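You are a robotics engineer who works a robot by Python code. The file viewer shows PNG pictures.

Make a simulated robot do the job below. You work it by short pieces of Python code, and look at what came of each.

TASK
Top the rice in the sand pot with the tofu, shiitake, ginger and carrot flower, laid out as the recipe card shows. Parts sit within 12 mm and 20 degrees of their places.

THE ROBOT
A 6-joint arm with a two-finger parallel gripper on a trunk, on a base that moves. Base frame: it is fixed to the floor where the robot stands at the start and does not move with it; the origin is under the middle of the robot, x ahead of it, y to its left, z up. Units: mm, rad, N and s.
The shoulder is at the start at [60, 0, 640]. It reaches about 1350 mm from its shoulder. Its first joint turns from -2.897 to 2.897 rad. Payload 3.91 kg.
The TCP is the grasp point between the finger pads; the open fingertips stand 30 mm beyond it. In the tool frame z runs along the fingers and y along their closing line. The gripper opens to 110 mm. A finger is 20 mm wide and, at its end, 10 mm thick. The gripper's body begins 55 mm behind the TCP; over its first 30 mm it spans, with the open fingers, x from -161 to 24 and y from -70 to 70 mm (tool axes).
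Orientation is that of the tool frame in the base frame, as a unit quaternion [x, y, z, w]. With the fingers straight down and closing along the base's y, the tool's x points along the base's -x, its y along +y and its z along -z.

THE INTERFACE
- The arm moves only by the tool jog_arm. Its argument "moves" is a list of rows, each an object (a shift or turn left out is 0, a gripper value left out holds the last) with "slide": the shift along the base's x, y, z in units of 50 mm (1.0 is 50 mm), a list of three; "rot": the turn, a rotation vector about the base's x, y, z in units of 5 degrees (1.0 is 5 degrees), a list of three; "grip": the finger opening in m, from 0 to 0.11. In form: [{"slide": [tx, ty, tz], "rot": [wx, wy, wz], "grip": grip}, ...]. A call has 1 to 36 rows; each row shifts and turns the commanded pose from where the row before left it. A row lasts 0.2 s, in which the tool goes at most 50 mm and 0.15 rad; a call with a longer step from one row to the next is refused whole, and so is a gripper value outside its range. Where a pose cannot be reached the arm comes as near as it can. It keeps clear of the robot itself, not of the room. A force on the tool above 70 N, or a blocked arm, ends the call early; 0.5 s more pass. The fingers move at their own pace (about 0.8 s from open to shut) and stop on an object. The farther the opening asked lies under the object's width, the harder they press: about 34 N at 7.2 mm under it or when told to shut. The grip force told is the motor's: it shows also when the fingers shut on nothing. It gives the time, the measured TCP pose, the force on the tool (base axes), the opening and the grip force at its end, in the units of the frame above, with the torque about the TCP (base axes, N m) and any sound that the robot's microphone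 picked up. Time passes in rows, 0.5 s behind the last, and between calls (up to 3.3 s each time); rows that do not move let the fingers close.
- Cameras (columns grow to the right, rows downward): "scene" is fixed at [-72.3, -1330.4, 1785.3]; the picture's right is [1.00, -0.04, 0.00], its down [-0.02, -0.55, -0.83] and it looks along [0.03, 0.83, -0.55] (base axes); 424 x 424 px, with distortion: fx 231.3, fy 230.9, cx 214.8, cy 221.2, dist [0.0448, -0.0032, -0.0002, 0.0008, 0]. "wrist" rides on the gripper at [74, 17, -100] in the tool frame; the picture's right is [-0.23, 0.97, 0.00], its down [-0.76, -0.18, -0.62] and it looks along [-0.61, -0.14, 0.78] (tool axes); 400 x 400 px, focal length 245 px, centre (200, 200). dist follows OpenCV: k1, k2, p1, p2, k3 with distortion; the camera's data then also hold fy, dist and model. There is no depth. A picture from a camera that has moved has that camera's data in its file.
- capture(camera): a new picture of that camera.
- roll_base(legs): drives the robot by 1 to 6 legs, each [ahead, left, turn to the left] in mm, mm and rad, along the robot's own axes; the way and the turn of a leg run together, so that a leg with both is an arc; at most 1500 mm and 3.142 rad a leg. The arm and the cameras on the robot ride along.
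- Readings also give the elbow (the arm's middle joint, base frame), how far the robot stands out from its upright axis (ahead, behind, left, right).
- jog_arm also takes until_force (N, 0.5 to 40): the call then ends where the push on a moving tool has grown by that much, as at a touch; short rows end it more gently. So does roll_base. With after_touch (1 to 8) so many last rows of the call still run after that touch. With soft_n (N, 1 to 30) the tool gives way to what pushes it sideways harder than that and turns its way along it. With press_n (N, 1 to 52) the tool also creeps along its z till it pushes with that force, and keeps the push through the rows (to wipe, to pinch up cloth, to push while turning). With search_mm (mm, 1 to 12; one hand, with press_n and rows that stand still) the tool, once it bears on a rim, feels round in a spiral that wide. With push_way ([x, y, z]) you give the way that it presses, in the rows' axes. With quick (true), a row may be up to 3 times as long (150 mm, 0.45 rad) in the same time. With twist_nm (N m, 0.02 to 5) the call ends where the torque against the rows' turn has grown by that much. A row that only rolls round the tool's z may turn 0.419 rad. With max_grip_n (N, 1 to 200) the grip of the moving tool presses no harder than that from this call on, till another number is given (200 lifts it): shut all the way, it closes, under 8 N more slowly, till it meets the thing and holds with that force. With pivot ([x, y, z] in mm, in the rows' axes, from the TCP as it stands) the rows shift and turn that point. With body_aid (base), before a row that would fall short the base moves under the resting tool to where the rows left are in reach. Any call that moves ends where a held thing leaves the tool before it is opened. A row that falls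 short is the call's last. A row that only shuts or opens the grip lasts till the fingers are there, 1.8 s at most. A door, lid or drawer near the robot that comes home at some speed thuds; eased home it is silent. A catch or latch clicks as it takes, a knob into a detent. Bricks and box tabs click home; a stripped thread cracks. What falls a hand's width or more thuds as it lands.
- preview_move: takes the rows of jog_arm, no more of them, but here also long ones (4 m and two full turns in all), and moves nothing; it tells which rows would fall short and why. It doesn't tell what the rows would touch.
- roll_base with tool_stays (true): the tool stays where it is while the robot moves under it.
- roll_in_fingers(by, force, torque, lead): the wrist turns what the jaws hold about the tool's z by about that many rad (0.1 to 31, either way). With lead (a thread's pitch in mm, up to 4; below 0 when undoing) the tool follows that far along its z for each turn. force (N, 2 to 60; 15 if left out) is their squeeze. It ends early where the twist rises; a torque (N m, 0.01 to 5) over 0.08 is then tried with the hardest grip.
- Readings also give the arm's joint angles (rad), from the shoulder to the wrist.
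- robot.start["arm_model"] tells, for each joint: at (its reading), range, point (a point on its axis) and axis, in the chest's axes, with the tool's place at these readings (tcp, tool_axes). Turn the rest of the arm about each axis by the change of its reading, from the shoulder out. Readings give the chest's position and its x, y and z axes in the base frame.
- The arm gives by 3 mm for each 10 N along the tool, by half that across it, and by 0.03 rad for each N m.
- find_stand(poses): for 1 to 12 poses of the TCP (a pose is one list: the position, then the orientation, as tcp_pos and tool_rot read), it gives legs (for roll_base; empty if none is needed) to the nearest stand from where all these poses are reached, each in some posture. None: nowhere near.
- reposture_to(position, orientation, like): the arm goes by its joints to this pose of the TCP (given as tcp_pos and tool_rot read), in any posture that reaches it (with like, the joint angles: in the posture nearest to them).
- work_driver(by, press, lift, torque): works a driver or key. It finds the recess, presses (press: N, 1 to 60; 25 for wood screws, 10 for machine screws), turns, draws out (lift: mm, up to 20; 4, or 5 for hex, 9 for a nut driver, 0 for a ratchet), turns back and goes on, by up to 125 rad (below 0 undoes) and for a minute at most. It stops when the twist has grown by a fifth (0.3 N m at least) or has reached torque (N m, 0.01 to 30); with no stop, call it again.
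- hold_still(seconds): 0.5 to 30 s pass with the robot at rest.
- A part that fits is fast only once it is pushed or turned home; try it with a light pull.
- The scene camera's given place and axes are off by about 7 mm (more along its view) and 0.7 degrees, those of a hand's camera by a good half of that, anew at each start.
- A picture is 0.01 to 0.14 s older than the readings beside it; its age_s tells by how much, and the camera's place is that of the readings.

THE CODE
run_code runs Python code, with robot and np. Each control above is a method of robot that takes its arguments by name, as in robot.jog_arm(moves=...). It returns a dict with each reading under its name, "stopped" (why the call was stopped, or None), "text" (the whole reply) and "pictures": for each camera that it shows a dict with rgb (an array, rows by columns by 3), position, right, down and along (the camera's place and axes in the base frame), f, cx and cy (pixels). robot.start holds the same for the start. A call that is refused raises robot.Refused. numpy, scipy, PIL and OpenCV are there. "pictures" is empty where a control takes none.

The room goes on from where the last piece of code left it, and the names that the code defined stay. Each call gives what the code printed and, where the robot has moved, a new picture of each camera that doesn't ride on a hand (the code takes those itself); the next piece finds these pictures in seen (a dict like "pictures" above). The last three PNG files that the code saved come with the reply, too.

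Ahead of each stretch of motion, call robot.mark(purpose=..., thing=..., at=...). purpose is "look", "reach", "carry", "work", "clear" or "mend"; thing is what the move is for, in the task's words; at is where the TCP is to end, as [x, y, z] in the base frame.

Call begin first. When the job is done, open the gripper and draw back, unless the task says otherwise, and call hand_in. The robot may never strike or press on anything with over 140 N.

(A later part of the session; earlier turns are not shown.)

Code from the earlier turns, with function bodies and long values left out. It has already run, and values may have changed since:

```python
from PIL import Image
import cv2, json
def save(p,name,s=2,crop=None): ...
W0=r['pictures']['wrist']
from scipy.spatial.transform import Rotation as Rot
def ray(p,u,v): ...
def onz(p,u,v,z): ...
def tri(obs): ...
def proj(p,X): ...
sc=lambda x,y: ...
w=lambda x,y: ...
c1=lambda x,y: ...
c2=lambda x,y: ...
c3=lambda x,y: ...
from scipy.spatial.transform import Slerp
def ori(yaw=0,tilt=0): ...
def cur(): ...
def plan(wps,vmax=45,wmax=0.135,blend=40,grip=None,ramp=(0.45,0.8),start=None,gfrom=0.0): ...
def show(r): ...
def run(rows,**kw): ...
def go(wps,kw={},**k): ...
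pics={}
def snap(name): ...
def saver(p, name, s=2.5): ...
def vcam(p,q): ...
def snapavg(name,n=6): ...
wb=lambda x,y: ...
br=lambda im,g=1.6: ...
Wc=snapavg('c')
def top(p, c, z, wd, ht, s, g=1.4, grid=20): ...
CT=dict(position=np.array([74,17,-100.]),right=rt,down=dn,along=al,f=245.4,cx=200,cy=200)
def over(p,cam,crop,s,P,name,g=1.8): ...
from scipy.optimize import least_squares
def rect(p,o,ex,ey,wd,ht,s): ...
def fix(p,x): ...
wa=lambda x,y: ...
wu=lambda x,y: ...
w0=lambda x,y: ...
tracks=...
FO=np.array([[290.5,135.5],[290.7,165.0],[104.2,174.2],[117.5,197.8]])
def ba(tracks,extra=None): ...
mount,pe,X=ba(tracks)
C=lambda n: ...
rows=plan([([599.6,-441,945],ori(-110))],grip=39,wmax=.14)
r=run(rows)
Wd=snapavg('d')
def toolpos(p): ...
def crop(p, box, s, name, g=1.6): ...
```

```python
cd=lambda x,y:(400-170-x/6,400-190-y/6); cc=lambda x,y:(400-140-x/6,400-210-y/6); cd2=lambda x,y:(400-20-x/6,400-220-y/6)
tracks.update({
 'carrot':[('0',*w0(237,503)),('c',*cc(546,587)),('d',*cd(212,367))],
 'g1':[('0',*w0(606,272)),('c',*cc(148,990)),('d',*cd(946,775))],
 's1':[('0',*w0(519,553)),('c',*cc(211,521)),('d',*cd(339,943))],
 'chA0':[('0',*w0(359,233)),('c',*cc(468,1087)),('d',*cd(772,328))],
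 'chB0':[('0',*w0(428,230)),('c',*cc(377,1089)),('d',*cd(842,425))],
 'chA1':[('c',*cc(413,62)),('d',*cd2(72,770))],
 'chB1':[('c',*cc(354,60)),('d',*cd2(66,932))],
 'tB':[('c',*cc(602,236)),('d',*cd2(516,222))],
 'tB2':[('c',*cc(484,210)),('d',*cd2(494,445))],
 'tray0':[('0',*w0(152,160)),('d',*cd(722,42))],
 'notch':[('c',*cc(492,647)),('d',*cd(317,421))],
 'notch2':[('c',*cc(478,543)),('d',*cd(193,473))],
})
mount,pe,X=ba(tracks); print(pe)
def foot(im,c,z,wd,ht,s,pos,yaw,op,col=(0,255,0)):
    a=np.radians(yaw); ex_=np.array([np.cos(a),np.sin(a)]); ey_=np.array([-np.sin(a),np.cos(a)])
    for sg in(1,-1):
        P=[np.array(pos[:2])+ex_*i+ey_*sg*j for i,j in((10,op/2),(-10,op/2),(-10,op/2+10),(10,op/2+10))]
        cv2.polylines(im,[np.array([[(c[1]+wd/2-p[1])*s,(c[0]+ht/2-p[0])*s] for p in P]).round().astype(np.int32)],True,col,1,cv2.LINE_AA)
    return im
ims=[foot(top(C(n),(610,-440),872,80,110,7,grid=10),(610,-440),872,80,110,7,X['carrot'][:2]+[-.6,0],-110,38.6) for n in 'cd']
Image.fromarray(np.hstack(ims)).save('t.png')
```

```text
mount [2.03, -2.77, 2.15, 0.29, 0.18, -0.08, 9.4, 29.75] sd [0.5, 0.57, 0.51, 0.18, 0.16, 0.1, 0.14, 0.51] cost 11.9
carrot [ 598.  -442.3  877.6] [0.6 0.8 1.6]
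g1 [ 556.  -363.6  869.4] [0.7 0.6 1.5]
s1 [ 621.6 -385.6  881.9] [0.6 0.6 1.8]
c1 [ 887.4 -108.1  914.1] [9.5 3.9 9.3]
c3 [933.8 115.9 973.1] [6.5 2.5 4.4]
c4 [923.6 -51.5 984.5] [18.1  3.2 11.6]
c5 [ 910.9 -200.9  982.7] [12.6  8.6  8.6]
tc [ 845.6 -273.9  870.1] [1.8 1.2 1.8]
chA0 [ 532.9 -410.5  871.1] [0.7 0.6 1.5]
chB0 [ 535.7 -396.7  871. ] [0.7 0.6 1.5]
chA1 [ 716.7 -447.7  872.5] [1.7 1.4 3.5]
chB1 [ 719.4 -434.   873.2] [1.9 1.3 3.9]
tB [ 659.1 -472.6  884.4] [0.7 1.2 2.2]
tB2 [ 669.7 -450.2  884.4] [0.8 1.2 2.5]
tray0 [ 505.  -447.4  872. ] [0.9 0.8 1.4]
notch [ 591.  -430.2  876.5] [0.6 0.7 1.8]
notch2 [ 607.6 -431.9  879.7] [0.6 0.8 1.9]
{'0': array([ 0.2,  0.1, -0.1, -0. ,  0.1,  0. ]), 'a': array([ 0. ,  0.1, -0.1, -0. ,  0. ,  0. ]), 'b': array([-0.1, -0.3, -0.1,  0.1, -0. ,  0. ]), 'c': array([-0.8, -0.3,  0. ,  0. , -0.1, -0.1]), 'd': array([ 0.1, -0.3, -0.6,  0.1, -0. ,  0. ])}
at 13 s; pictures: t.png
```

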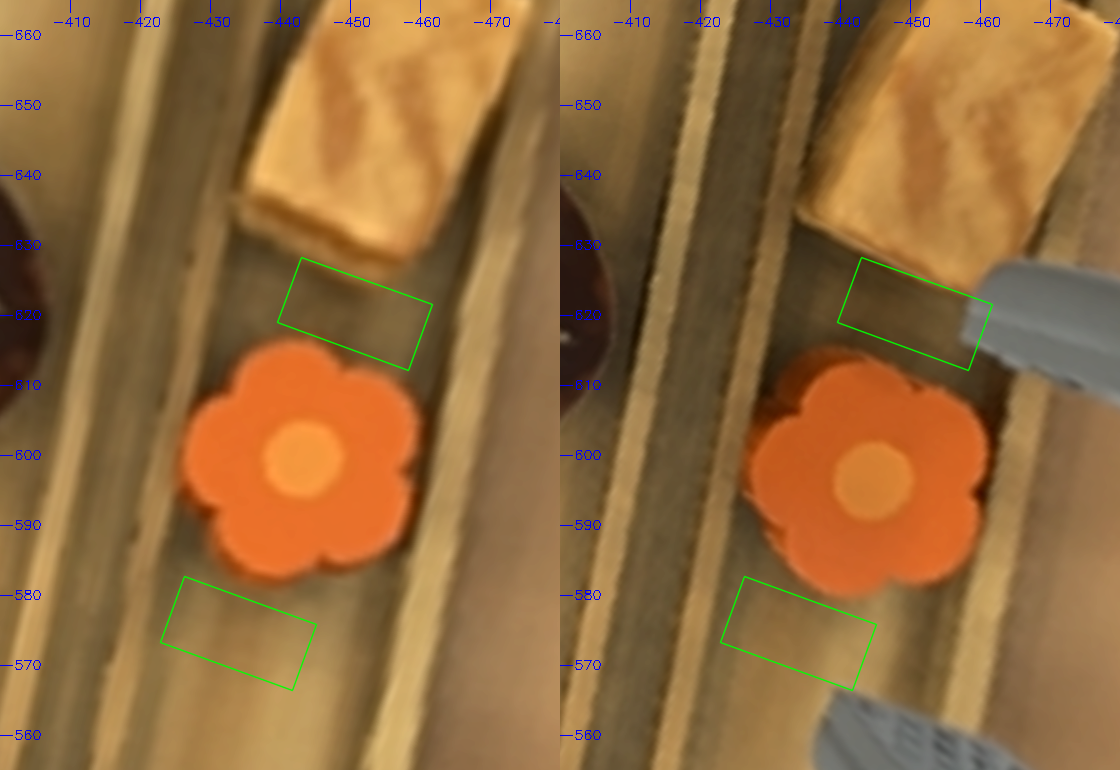

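```python
def here(name):
    return toolpos(fix(pics[name],pe.get(name,np.zeros(6))))
st=here('d'); print(st[0])
tg=np.array([596.6,-441.9,899.0])
rows=plan([(np.r_[tg[:2],925],ori(-111.5)),(tg,ori(-111.5))],start=st,vmax=12,blend=8,ramp=(.6,))
r=run(rows,until_force=5)
We=snapavg('e',3); saver(We,'w.png',3); print(toolpos(We)[0])
```

```text
[ 601.4 -440.2  943.1]
t 15.5 tcp [597.2, -441.6, 899.0] yaw -111.3 z [-0.004, -0.005, -1.0] F [0.2, -0.4, -0.9] open 38.6 gf 0.1 stop None
[ 596.6 -442.   900.7]
at 16 s; pictures: scene, w.png
```

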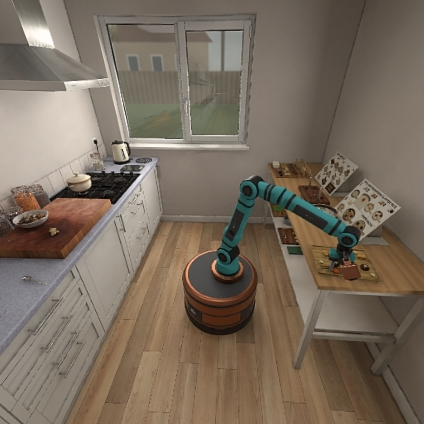

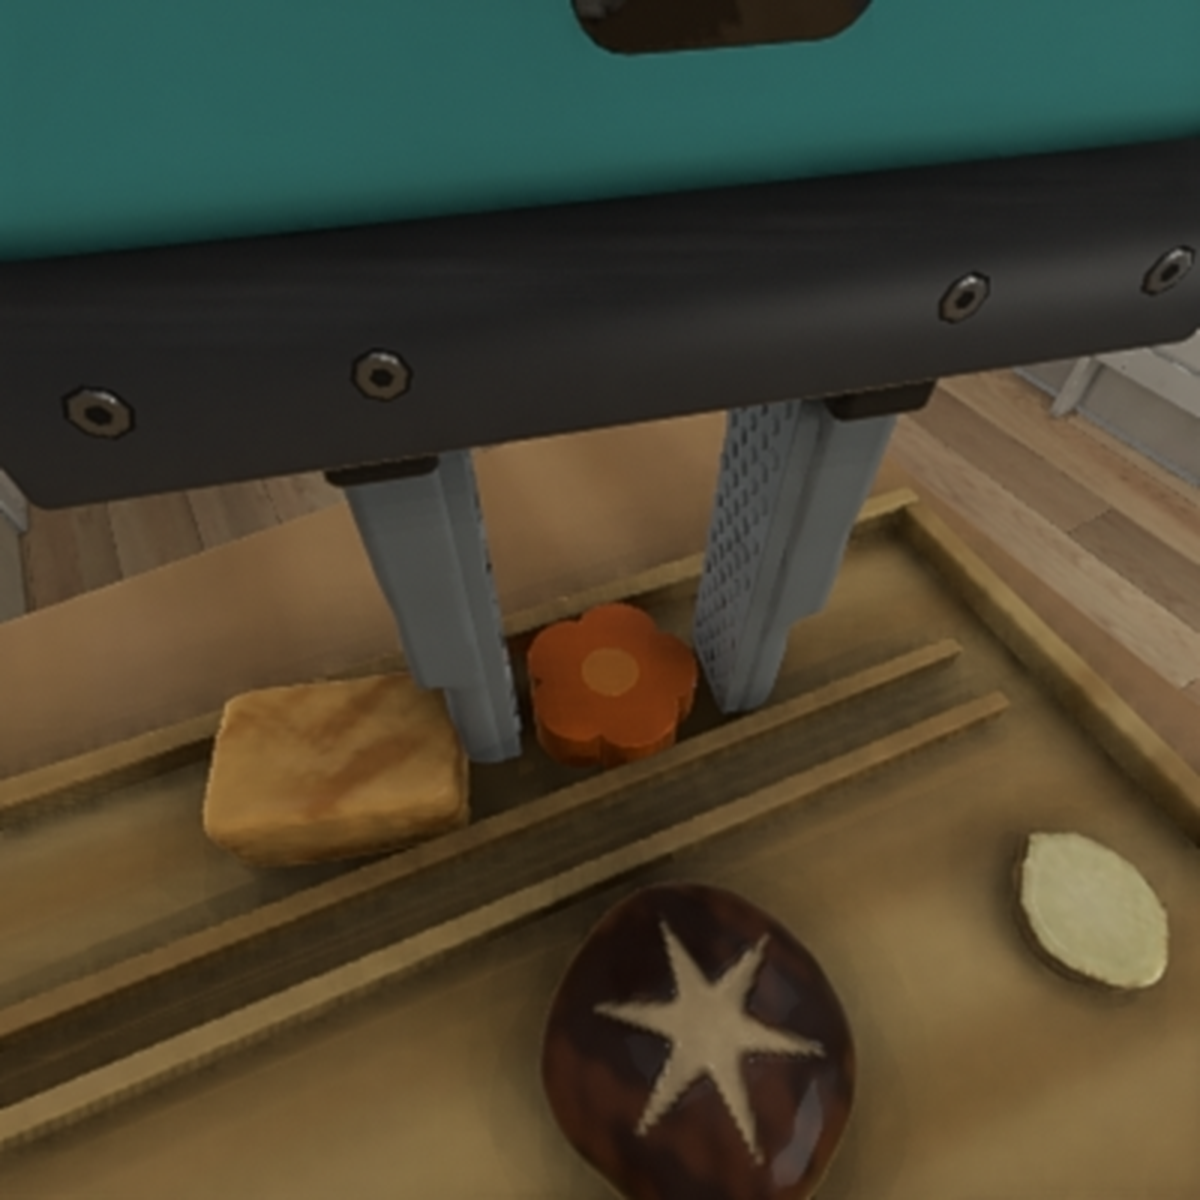

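```python
r=run([{'grip':0.0}],max_grip_n=8)
Wf=snapavg('f',3); crop(Wf,(130,160,280,280),7,'w.png')
```

```text
t 16.5 tcp [597.2, -441.3, 899.4] yaw -111.3 z [-0.005, -0.003, -1.0] F [0.5, -0.1, 2.0] open 31.2 gf 5.8 stop None
at 17 s; pictures: scene, w.png
```

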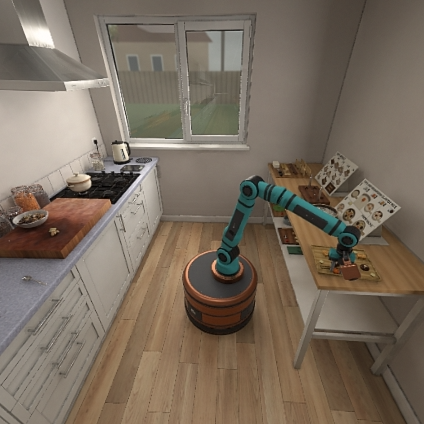

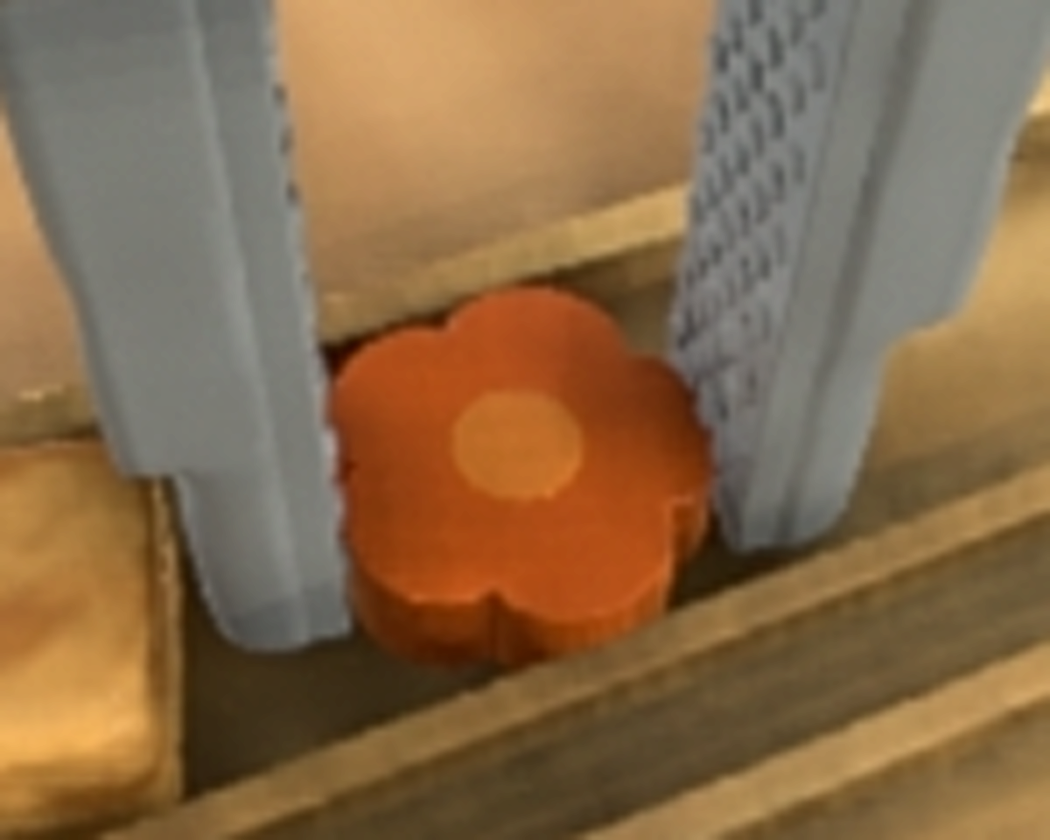

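```python
robot.mark(purpose='carry',thing='carrot flower',at=[741,95,945])
p,q=cur()
r=go([(np.r_[p[:2],1000],q),([741,95,1030],ori(-80))],blend=60,ramp=(.3,.55,.8))
Wg=snapavg('g'); saver(Wg,'w.png',3); print(toolpos(Wg)[0])
Image.fromarray(top(C('g'),(745,60),935,320,260,3.5,g=1.4,grid=20)).save('t3.png')
```

```text
t 21.1 tcp [738.8, 95.1, 1028.6] yaw -80.4 z [-0.0, 0.003, -1.0] F [0.6, 0.3, 0.0] open 31.2 gf 5.8 stop None
[ 739.8   94.8 1030.8]
at 21 s; pictures: scene, w.png, t3.png
```

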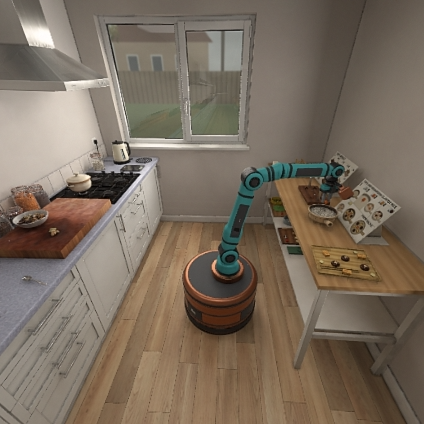

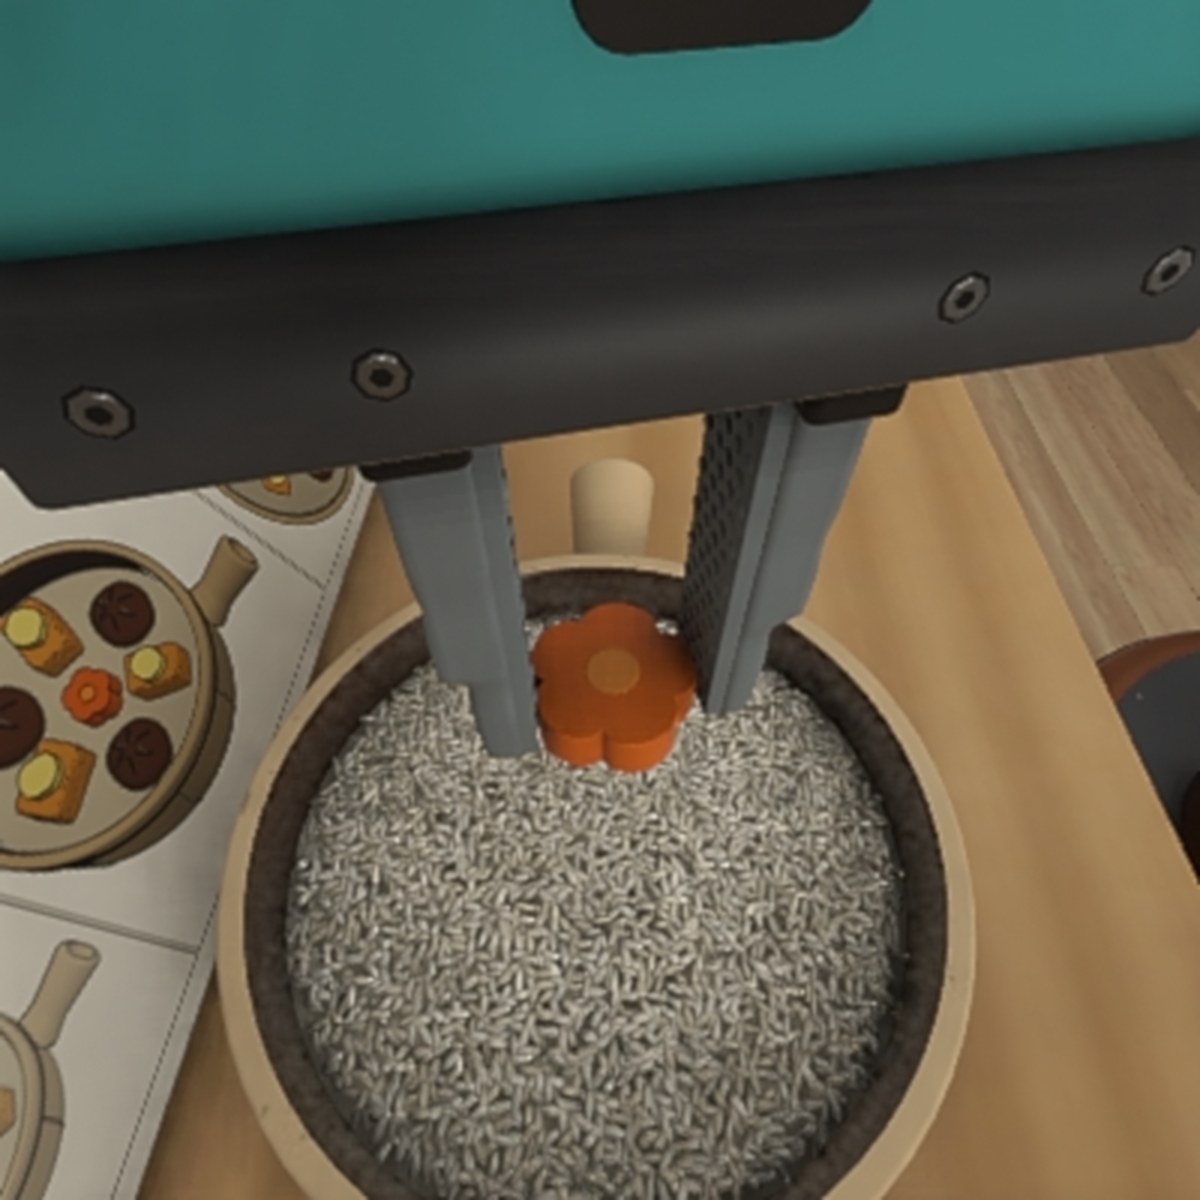

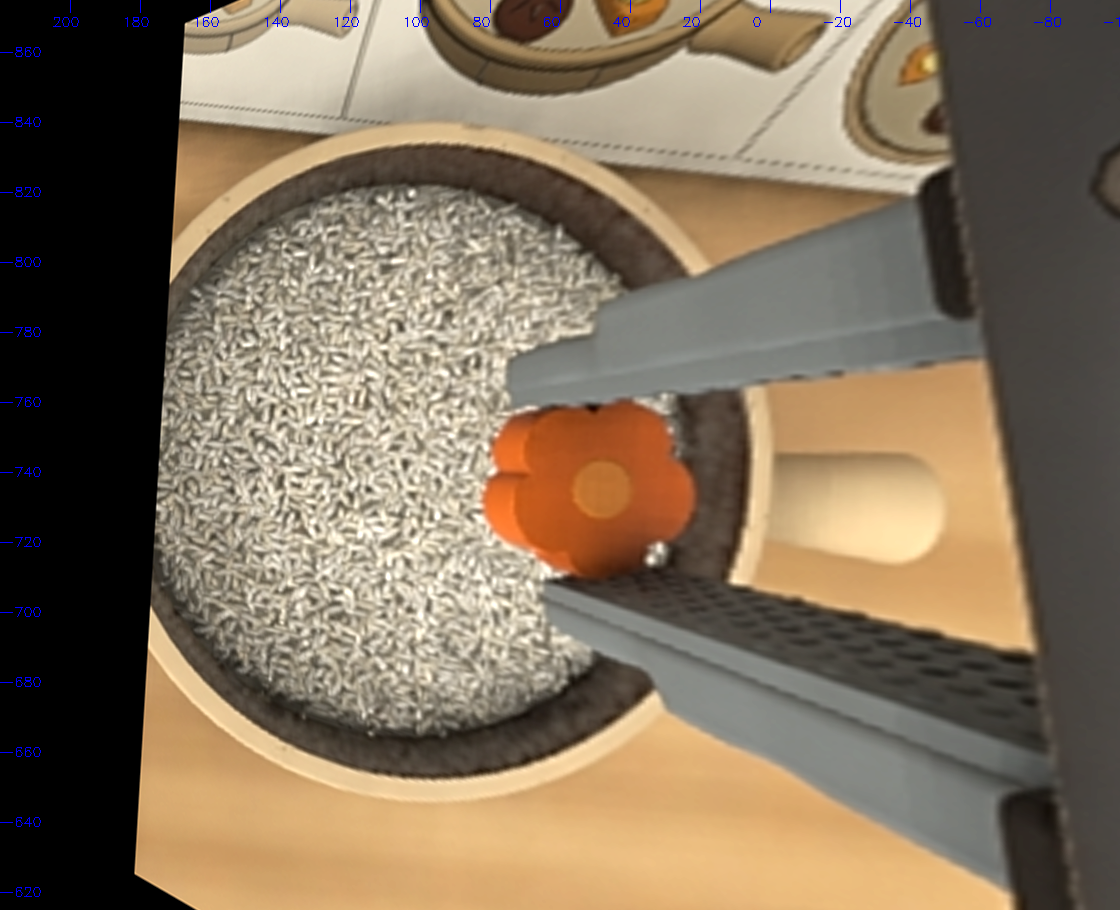

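```python
from scipy.ndimage import map_coordinates, gaussian_filter1d
def radial(cam,c,z,angs,r0,r1,sign,ch=lambda im:im[...,0].astype(float),sm=4):
    out=[]; rr=np.arange(r0,r1,.2); I=ch(cam['rgb'])
    for a in np.radians(angs):
        P=np.stack([c[0]+rr*np.cos(a),c[1]+rr*np.sin(a),np.full_like(rr,z)],1); uv=proj(cam,P)
        if uv.min()<2 or uv.max()>398: continue
        v=map_coordinates(I,[uv[:,1]-.5,uv[:,0]-.5],order=3); g=gaussian_filter1d(v,sm,order=1)*sign
        out.append(uv[np.argmax(g)])
    return np.array(out)
ia=radial(C('a'),(742,95),935,np.r_[-110:25:4,85:125:4],85,96,1)
ig=radial(C('g'),(743,95),935,np.r_[-42:52:4,130:220:4,-104:-84:4],85,96,1)
def circfit(obs,x0,fixz=None):
    def res(x):
        return np.concatenate([[np.linalg.norm(onz(c,u,v,x[2])[:2]-x[:2])-x[3] for u,v in o] for c,o in obs]+([[100*(x[2]-fixz)]] if fixz else []))
    s=least_squares(res,x0,loss='soft_l1',f_scale=.5); print('circle',s.x,'rms',np.round(np.median(np.abs(s.fun)),2),len(s.fun)); return s.x
rim=circfit([(C('a'),ia),(C('g'),ig)],[742,95,935,90])
oa=np.array([wa(*t) for t in [(470,372),(480,410),(500,441),(540,470),(600,481),(660,475),(700,461),(822,290),(812,252),(500,270),(478,320)]])
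t3=lambda cam,u,v:proj(cam,[875-v/3.5,220-u/3.5,935])[0]
og=np.array([t3(C('g'),*t) for t in [(435,122),(320,143),(560,147),(650,205),(220,205),(440,801),(320,778),(220,715),(560,776),(640,727),(773,480)]])
circfit([(C('a'),oa),(C('g'),og)],[742,95,935,97])
ra=np.array([t3(C('a'),*t) for t in [(450,225),(350,242),(280,283),(560,241),(640,298),(700,375),(730,470),(166,540),(185,620)]])
rg=np.array([t3(C('g'),*t) for t in [(400,186),(300,205),(220,255),(500,203),(590,256),(400,735),(300,712),(220,660),(500,722),(580,670),(678,430)]])
rice=circfit([(C('a'),ra),(C('g'),rg)],[742,95,910,88])
for z in (920,925,930,935):
    print(z,'g tip',onz(C('g'),*wu(612,492),z),'a tip',onz(C('a'),*wa(376,360),z))
print('handle',tri([(C('g'),*wu(612,490)),(C('a'),*wa(378,360))]))
for n,o in [('persp carrot',[(C('g'),*wu(87,692)),(C('b'),*wu(502,1029))]),('cross',[(C('g'),*wu(326,588)),(C('b'),*wu(747,1196))]),('g1',[(C('g'),*wu(25,627)),(C('b'),*wu(520,961))])]: print(n,tri(o))
Hc=lambda:None
carT=onz(fix(CT,mount),*wu(614,670),22.0); print('carrot in tool',carT)
```

```text
circle [743.1  95.3 932.7  92. ] rms 0.18 96
circle [743.2  94.4 931.6  98.5] rms 0.42 22
circle [743.7  96.2 914.6  87. ] rms 0.53 20
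920 g tip [728.7 -47.1 920. ] a tip [723.4 -58.  920. ]
925 g tip [729.2 -41.9 925. ] a tip [720.1 -56.6 925. ]
930 g tip [729.6 -36.6 930. ] a tip [716.8 -55.1 930. ]
935 g tip [730.  -31.4 935. ] a tip [713.5 -53.6 935. ]
handle (array([728.4, -58.7, 911.3]), [1.0, 1.0])
persp carrot (array([898.7,  42.9, 930.3]), [0.2, 0.2])
cross (array([856.5, -42.6, 873.8]), [0.6, 0.6])
g1 (array([909.8,  32.1, 951.2]), [0.6, 0.6])
carrot in tool [ 0.1 -0.4 22. ]
at 21 s; pictures: none, as the robot has not moved
```

```python
PC=np.array([743.2,95.2]); H=-95.5
def est(name):  # tool pose: mean of the reading and the picture's pose
    p,q=cur(); p2,q2=toolpos(pics[name]); return (p+p2)/2,Rot.concatenate([q,q2]).mean()
robot.mark(purpose='carry',thing='carrot flower',at=[743.2,95.2,948])
r=run(plan([(np.r_[PC,956],ori(-77.5))],start=est('g'),vmax=25,ramp=(.4,.8)))
Wh=snapavg('h',3); print(toolpos(Wh)[0])
r=run([{'slide':[0,0,-1.5/50]}]*9,until_force=2)
Wi=snapavg('i',3); saver(Wi,'w.png',3); print(toolpos(Wi)[0])
```

```text
t 22.6 tcp [741.2, 95.5, 955.2] yaw -77.5 z [0.008, -0.006, -1.0] F [0.1, -0.6, 1.0] open 31.2 gf 6.0 stop None
[742.3  93.8 958. ]
t 24.9 tcp [743.3, 95.0, 944.5] yaw -77.5 z [0.008, -0.006, -1.0] F [0.3, 0.0, 1.3] open 31.2 gf 6.3 stop stopped in row 9: the force on the tool changed by as much as was asked; the commanded pose now lies on the row's line, as far along as the tool got
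[743.5  97.2 947.1]
at 25 s; pictures: scene, w.png
```

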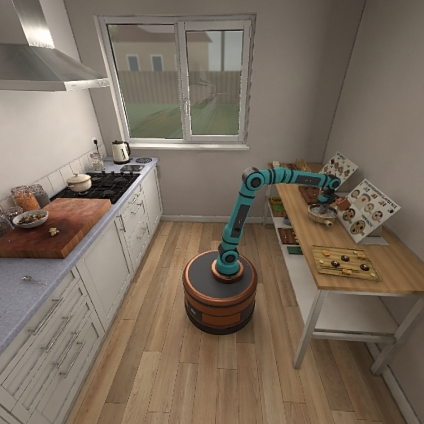

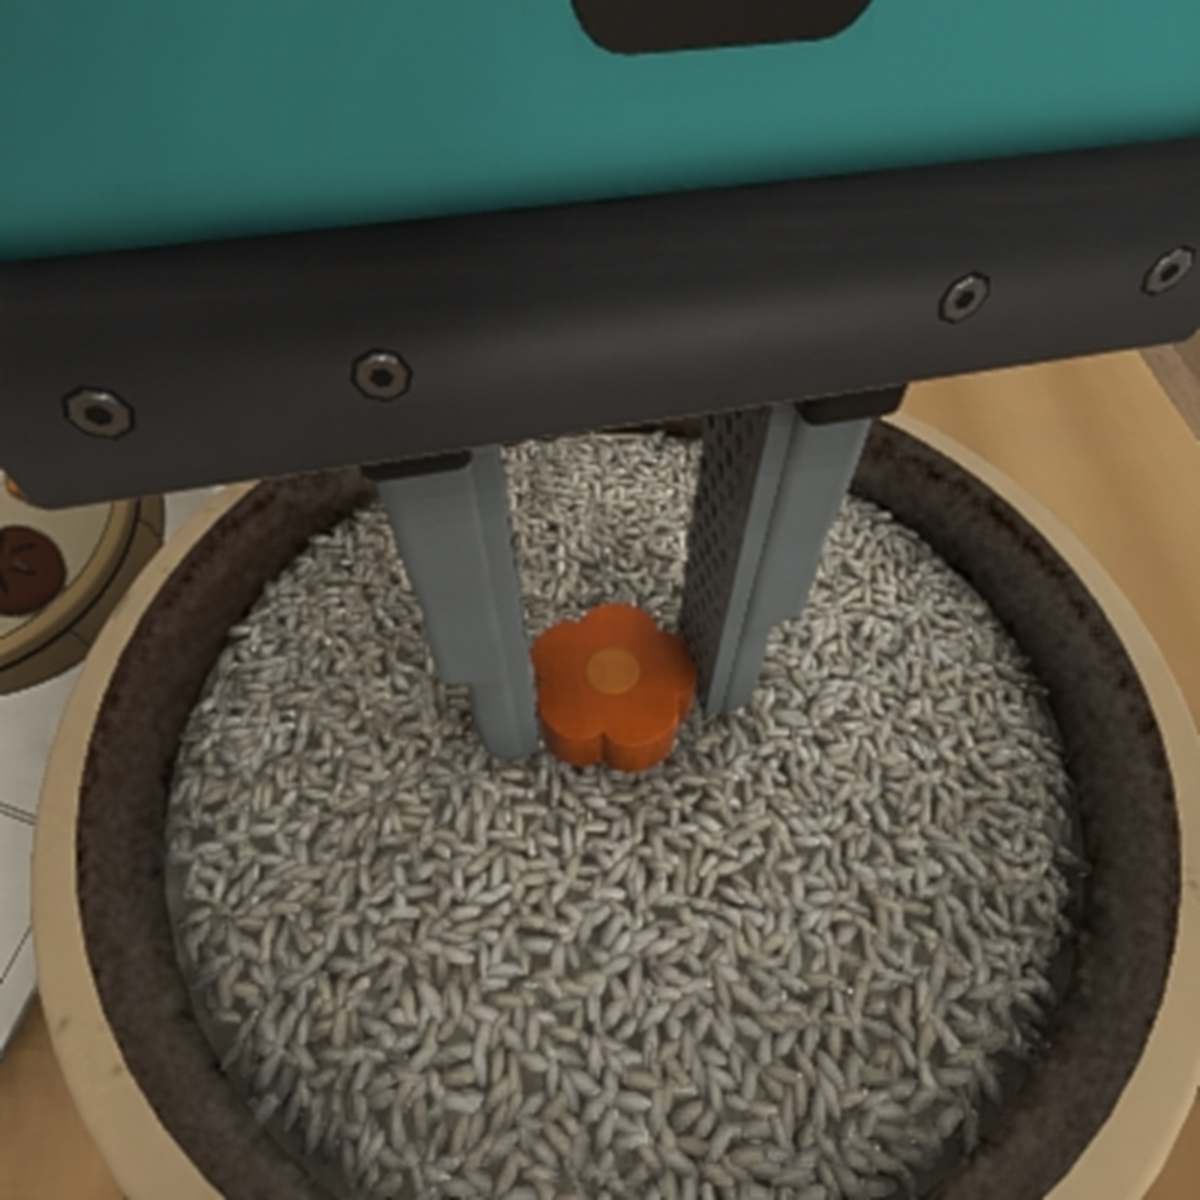

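```python
E={'p':est('i')[0],'q':est('i')[1]}
def do(rows,name=None,n=3,**kw):
    """run rows, keep a filtered estimate of the tool pose, take a wrist picture at the end"""
    p,q=E['p'].copy(),E['q']
    for r_ in rows:
        p=p+50*np.array(r_.get('slide',[0,0,0])); q=Rot.from_rotvec(np.radians(5*np.array(r_.get('rot',[0,0,0]))))*q
    r=run(rows,**kw); name=name or 'last'; snapavg(name,n); pm,qm=est(name)
    k=1.0 if r['stopped'] else .4
    E['p']=p+(pm-p)*k
    if r['stopped']: E['p'][:2]=(p+(pm-p)*.5)[:2] if np.linalg.norm((pm-p)[:2])<4 else pm[:2]
    E['q']=Rot.from_rotvec((qm*q.inv()).as_rotvec()*(.4 if not r['stopped'] else .6))*q
    pics[name]['E']=(E['p'].copy(),E['q'])
    print('   planned',p,'measured',pm); return r
def P_(wps,**k): return plan(wps,start=(E['p'],E['q']),**k)
def CE(name):  # camera at the filtered position, with the mount correction
    p=pics[name]; q=dict(p)
    if 'E' in p: q['position']=np.array(p['position'])+p['E'][0]-toolpos(p)[0]
    return fix(q,mount)
robot.mark(purpose='clear',thing='carrot flower',at=[743,95,995])
do([{'grip':.044}]+P_([(np.r_[E['p'][:2],995],E['q'])],vmax=25,ramp=(.5,)),'j')
Image.fromarray(top(CE('j'),PC,923.5,210,210,4.5)).save('t3.png')
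Image.fromarray(np.hstack([top(C('c'),(646,-452),884.4,70,70,8,grid=10),top(C('d'),(646,-452),884.4,70,70,8,grid=10)])).save('t.png')
Image.fromarray(top(C('c'),(680,-375),884.4,260,290,4,grid=10)).save('t2.png')
```

```text
t 26.6 tcp [742.3, 95.2, 996.5] yaw -77.5 z [0.007, -0.008, -1.0] F [-0.6, 0.3, 0.5] open 44.1 gf 0.0 stop None
   planned [743.4  96.1 995. ] measured [742.2  94.6 997. ]
at 27 s; pictures: scene, t3.png, t.png, t2.png
```

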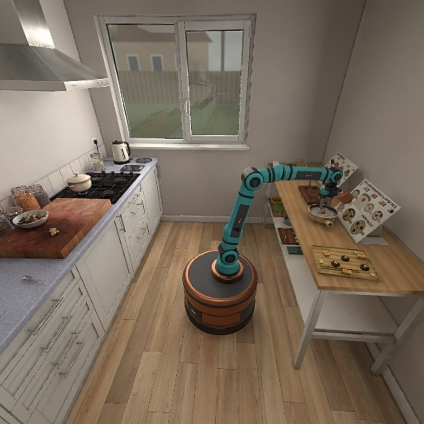

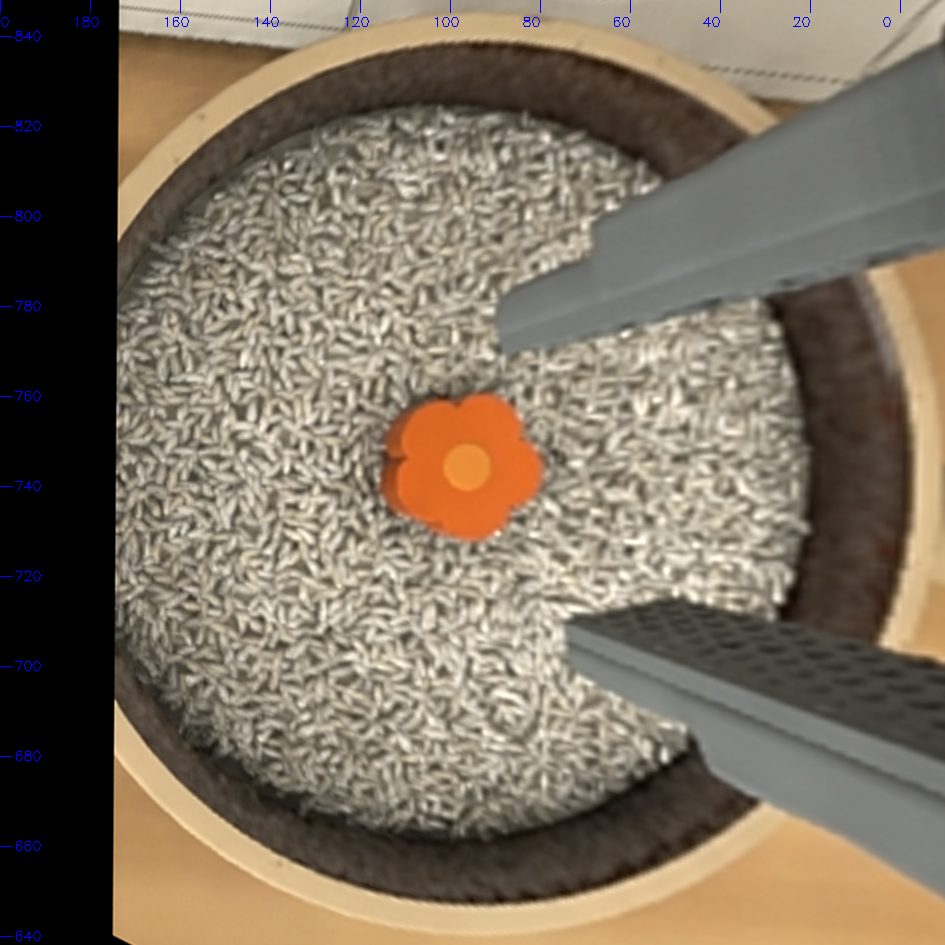

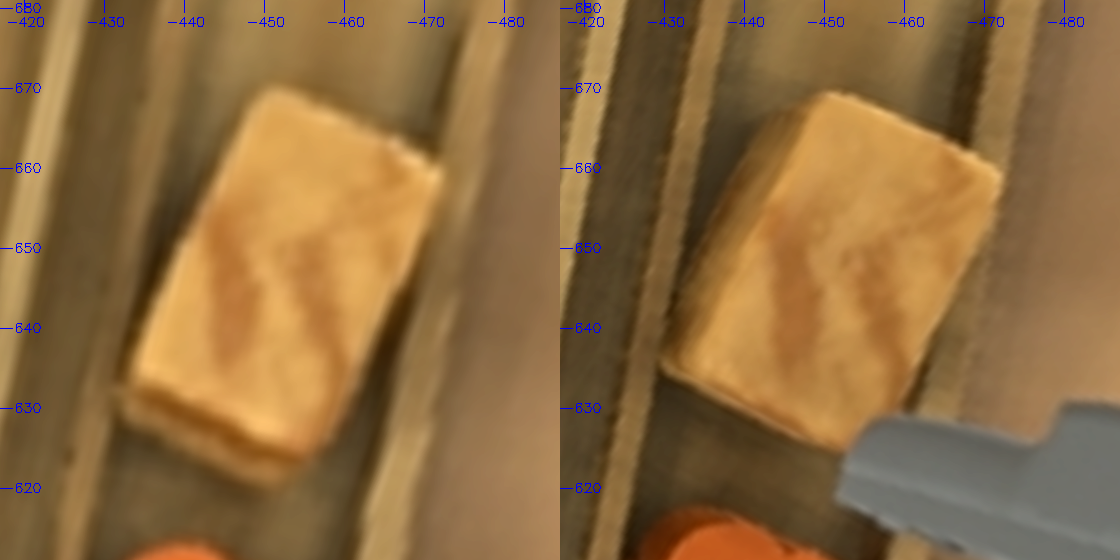

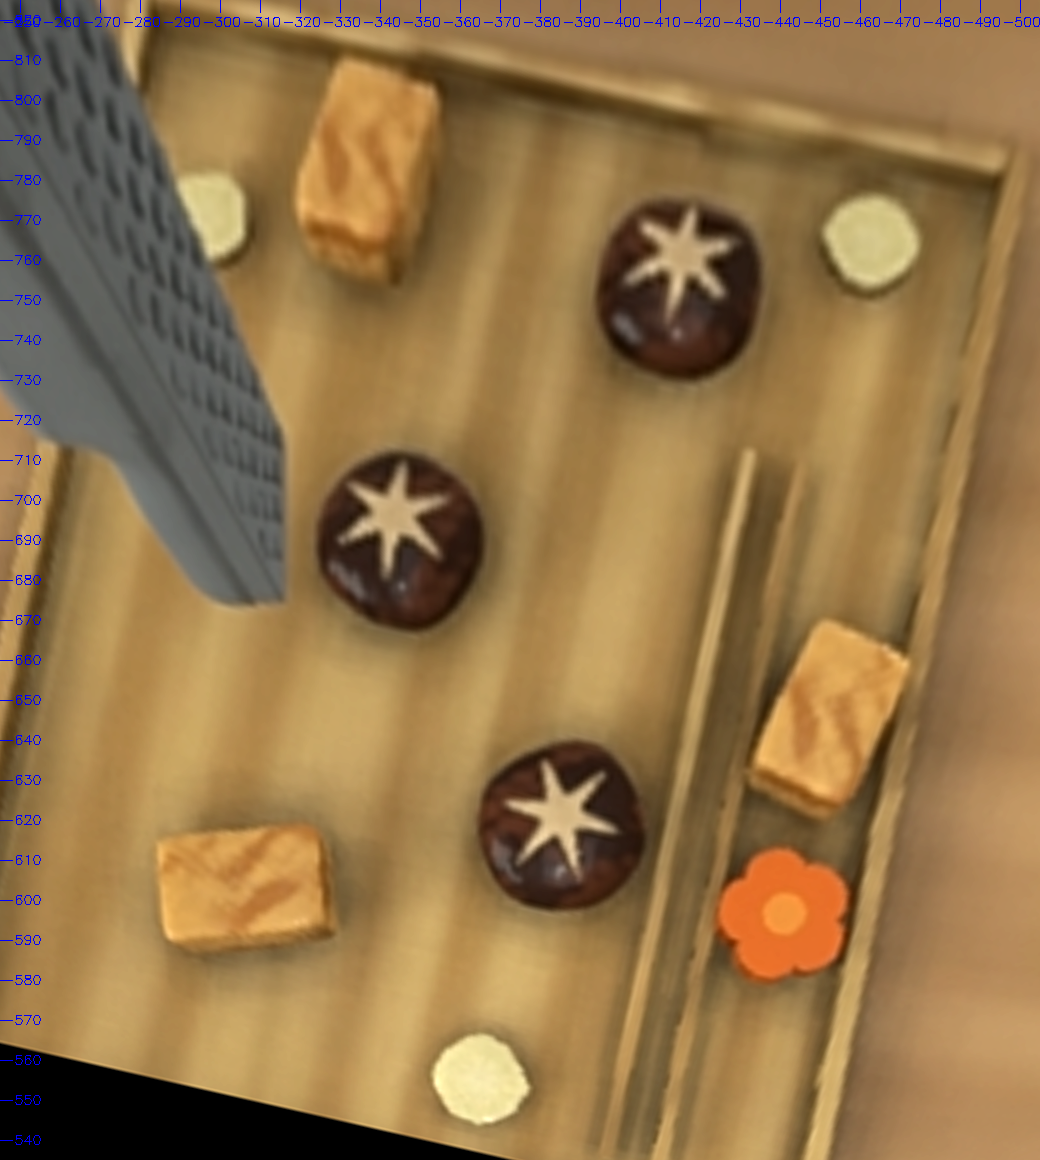

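```python
import inspect
def plan(wps,vmax=45,wmax=0.135,blend=40,grip=None,ramp=(0.45,0.8),start=None,gfrom=0.0,end=None):
    p0,q0=start or cur(); end=end or ramp
    P=[p0]+[np.array(p,float) for p,_ in wps]; Q=[q0]+[q for _,q in wps]
    sl=Slerp(np.arange(len(Q)),Rot.concatenate(Q))
    n=len(P)-1; L=[max(np.linalg.norm(P[i+1]-P[i]),1e-6) for i in range(n)]
    lin=lambda s:(lambda i:P[i]+(P[i+1]-P[i])*(s-i))(min(int(s),n-1))
    ss=np.linspace(0,n,400*n+1); pts=[]
    for s in ss:
        p=lin(s); k=int(round(s))
        if 0<k<n:
            a=min(blend/L[k-1],.5); b=min(blend/L[k],.5)
            if k-a<=s<=k+b:
                t=0.5*(s-(k-a))/a if s<k else .5+.5*(s-k)/b
                p=(1-t)**2*lin(k-a)+2*t*(1-t)*P[k]+t*t*lin(k+b)
        pts.append(p)
    pts=np.array(pts); qs=sl(ss)
    dc=np.maximum(np.linalg.norm(np.diff(pts,axis=0),axis=1)/vmax,(qs[1:]*qs[:-1].inv()).magnitude()/wmax)
    c=np.r_[0,np.cumsum(dc+1e-9)]; T=c[-1]; N=1
    while True:
        wgt=np.ones(N)
        for i,f in enumerate(ramp[:N]): wgt[i]=min(wgt[i],f)
        for i,f in enumerate(end[:N]): wgt[N-1-i]=min(wgt[N-1-i],f)
        if wgt.sum()>=T: break
        N+=1
    cc_=np.r_[0,np.cumsum(wgt)]/wgt.sum()*T
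    s2=np.clip(np.interp(cc_,c,ss),0,n); pp=np.stack([np.interp(cc_,c,pts[:,i]) for i in range(3)],1); qq=sl(s2)
    rows=[]
    for i in range(N):
        row={'slide':((pp[i+1]-pp[i])/50).tolist(),'rot':(np.degrees((qq[i+1]*qq[i].inv()).as_rotvec())/5).tolist()}
        if grip is not None and i>=int(gfrom*N): row['grip']=grip/1000
        rows.append(row)
    return rows
SOFT=(.1,.2,.35,.55,.8)
def reach(thing,xy,z,yaw,op,name,zup=975):
    robot.mark(purpose='reach',thing=thing,at=[float(xy[0]),float(xy[1]),float(z)])
    rows=P_([(np.r_[xy,zup],ori(yaw)),(np.r_[xy,z],ori(yaw))],grip=op,gfrom=.15,blend=45,end=SOFT)
    t=robot.preview_move(moves=rows)['text']; assert 'every row' in t,t
    return do(rows,name)
reach('tofu',[646.4,-452.6],903.5,-116,52,'k')
saver(pics['k'],'w.png',2.5)
```

```text
t 30.6 tcp [646.9, -454.3, 904.8] yaw -115.8 z [0.003, -0.001, -1.0] F [0.2, 0.3, 1.7] open 52.2 gf 0.0 stop None
   planned [ 646.4 -452.6  903.5] measured [ 646.5 -454.5  904.8]
at 31 s; pictures: scene, w.png
```

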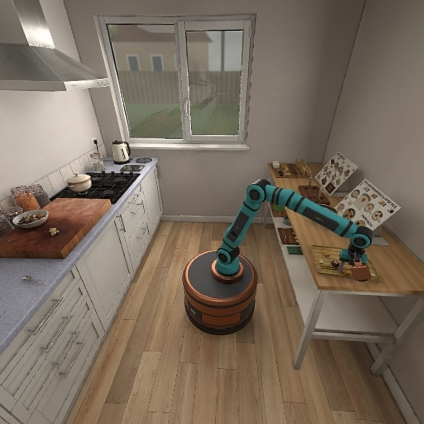

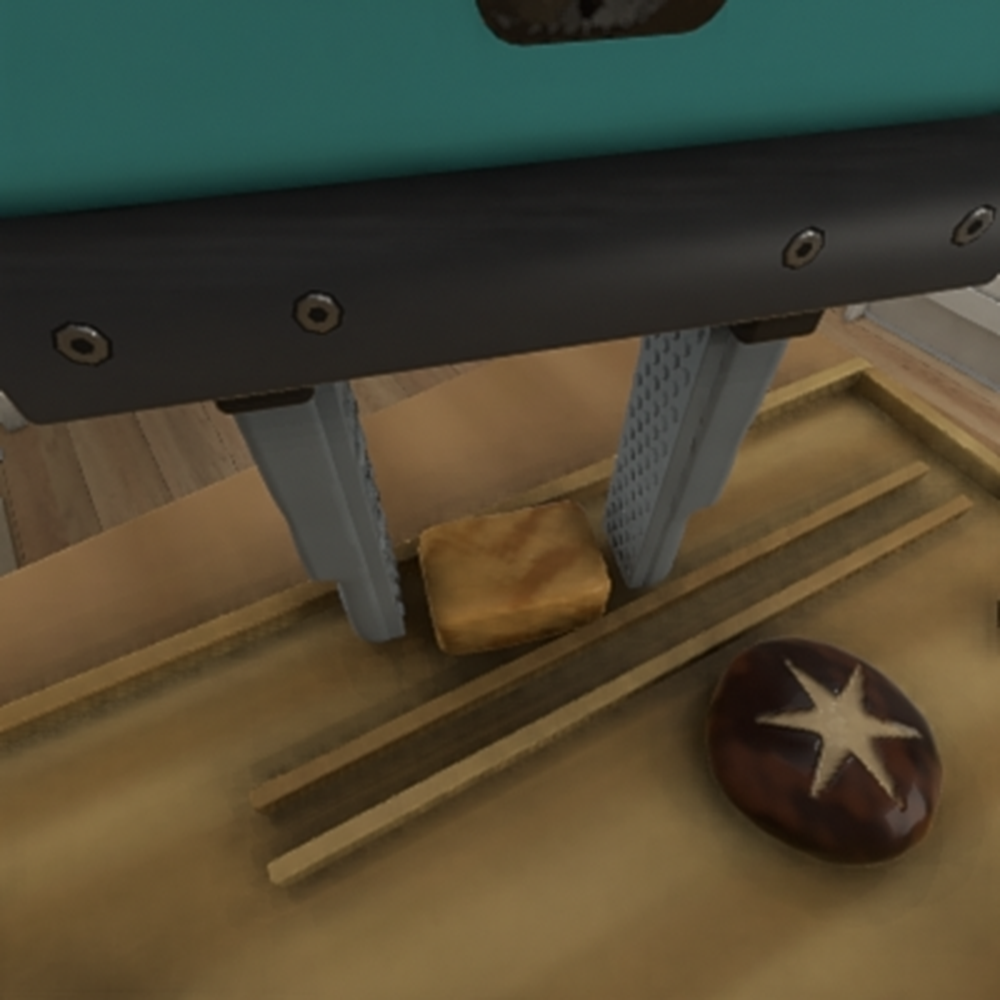

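```python
CF=fix(CT,mount)
def tooltop(name,zt,s=9,wd=80,ht=70):  # held part seen in the tool frame: up=-x, left=+y
    cam=dict(CF); cam['rgb']=pics[name]['rgb']
    im=br(rect(cam,[0,0,zt],np.array([0,-1.,0]),np.array([1.,0,0]),wd,ht,s),1.6).copy()
    cv2.line(im,(wd*s//2,0),(wd*s//2,ht*s),(0,255,0),1); cv2.line(im,(0,ht*s//2),(wd*s,ht*s//2),(0,255,0),1)
    for k in range(-30,31,10):
        cv2.line(im,(wd*s//2+k*s,ht*s//2-6),(wd*s//2+k*s,ht*s//2+6),(0,255,0),1); cv2.line(im,(wd*s//2-6,ht*s//2+k*s),(wd*s//2+6,ht*s//2+k*s),(0,255,0),1)
    return im
pol=lambda r,a:PC+r*np.array([np.cos(np.radians(H+a)),np.sin(np.radians(H+a))])
T1,T2,T3=pol(52,90),pol(52,210),pol(52,330); S1,S2,S3=pol(55.5,30),pol(55.5,150),pol(55.5,270)
def carry(thing,xy,z,yaw,name,zend,zup=1005,lift=975):
    robot.mark(purpose='carry',thing=thing,at=[float(xy[0]),float(xy[1]),float(zend)])
    rows=P_([(np.r_[E['p'][:2],lift],E['q']),(np.r_[xy,zup],ori(yaw)),(np.r_[xy,z],ori(yaw))],blend=45,ramp=(.25,.5,.8),end=SOFT)
    t=robot.preview_move(moves=rows)['text']; assert 'every row' in t,t
    return do(rows,name)
r=do([{'grip':0.0}],'l',max_grip_n=7); zp=E['p'][2]
assert 35<r['opening']<44
carry('tofu',T1,972,H,'m',zp+46.3)
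saver(pics['m'],'w.png',2.5)
Image.fromarray(np.hstack([tooltop('l',zp-884.4),tooltop('m',zp-884.4)])).save('t.png')
Image.fromarray(foot(top(CE('m'),PC+[30,0],932.5,160,160,6,grid=10),PC+[30,0],932.5,160,160,6,E['p'],H,44)).save('t3.png')
```

```text
t 31.7 tcp [647.4, -454.4, 904.9] yaw -115.8 z [0.003, -0.001, -1.0] F [0.8, -1.0, 3.6] open 39.5 gf 5.9 stop None
   planned [ 646.4 -453.3  904. ] measured [ 647.  -454.6  904.9]
t 33.7 tcp [681.8, -318.1, 978.0] yaw -110.8 z [-0.005, -0.003, -1.0] F [-0.3, 0.1, 0.4] open 23.2 gf 0.0 stop stopped in row 8: the held thing left the tool; the commanded pose is now the measured one
  >> stopped in row 8: the held thing left the tool; the commanded pose is now the measured one
   planned [795.   90.2 972. ] measured [ 682.1 -318.3  978.7]
at 34 s; pictures: scene, w.png, t.png, t3.png
```

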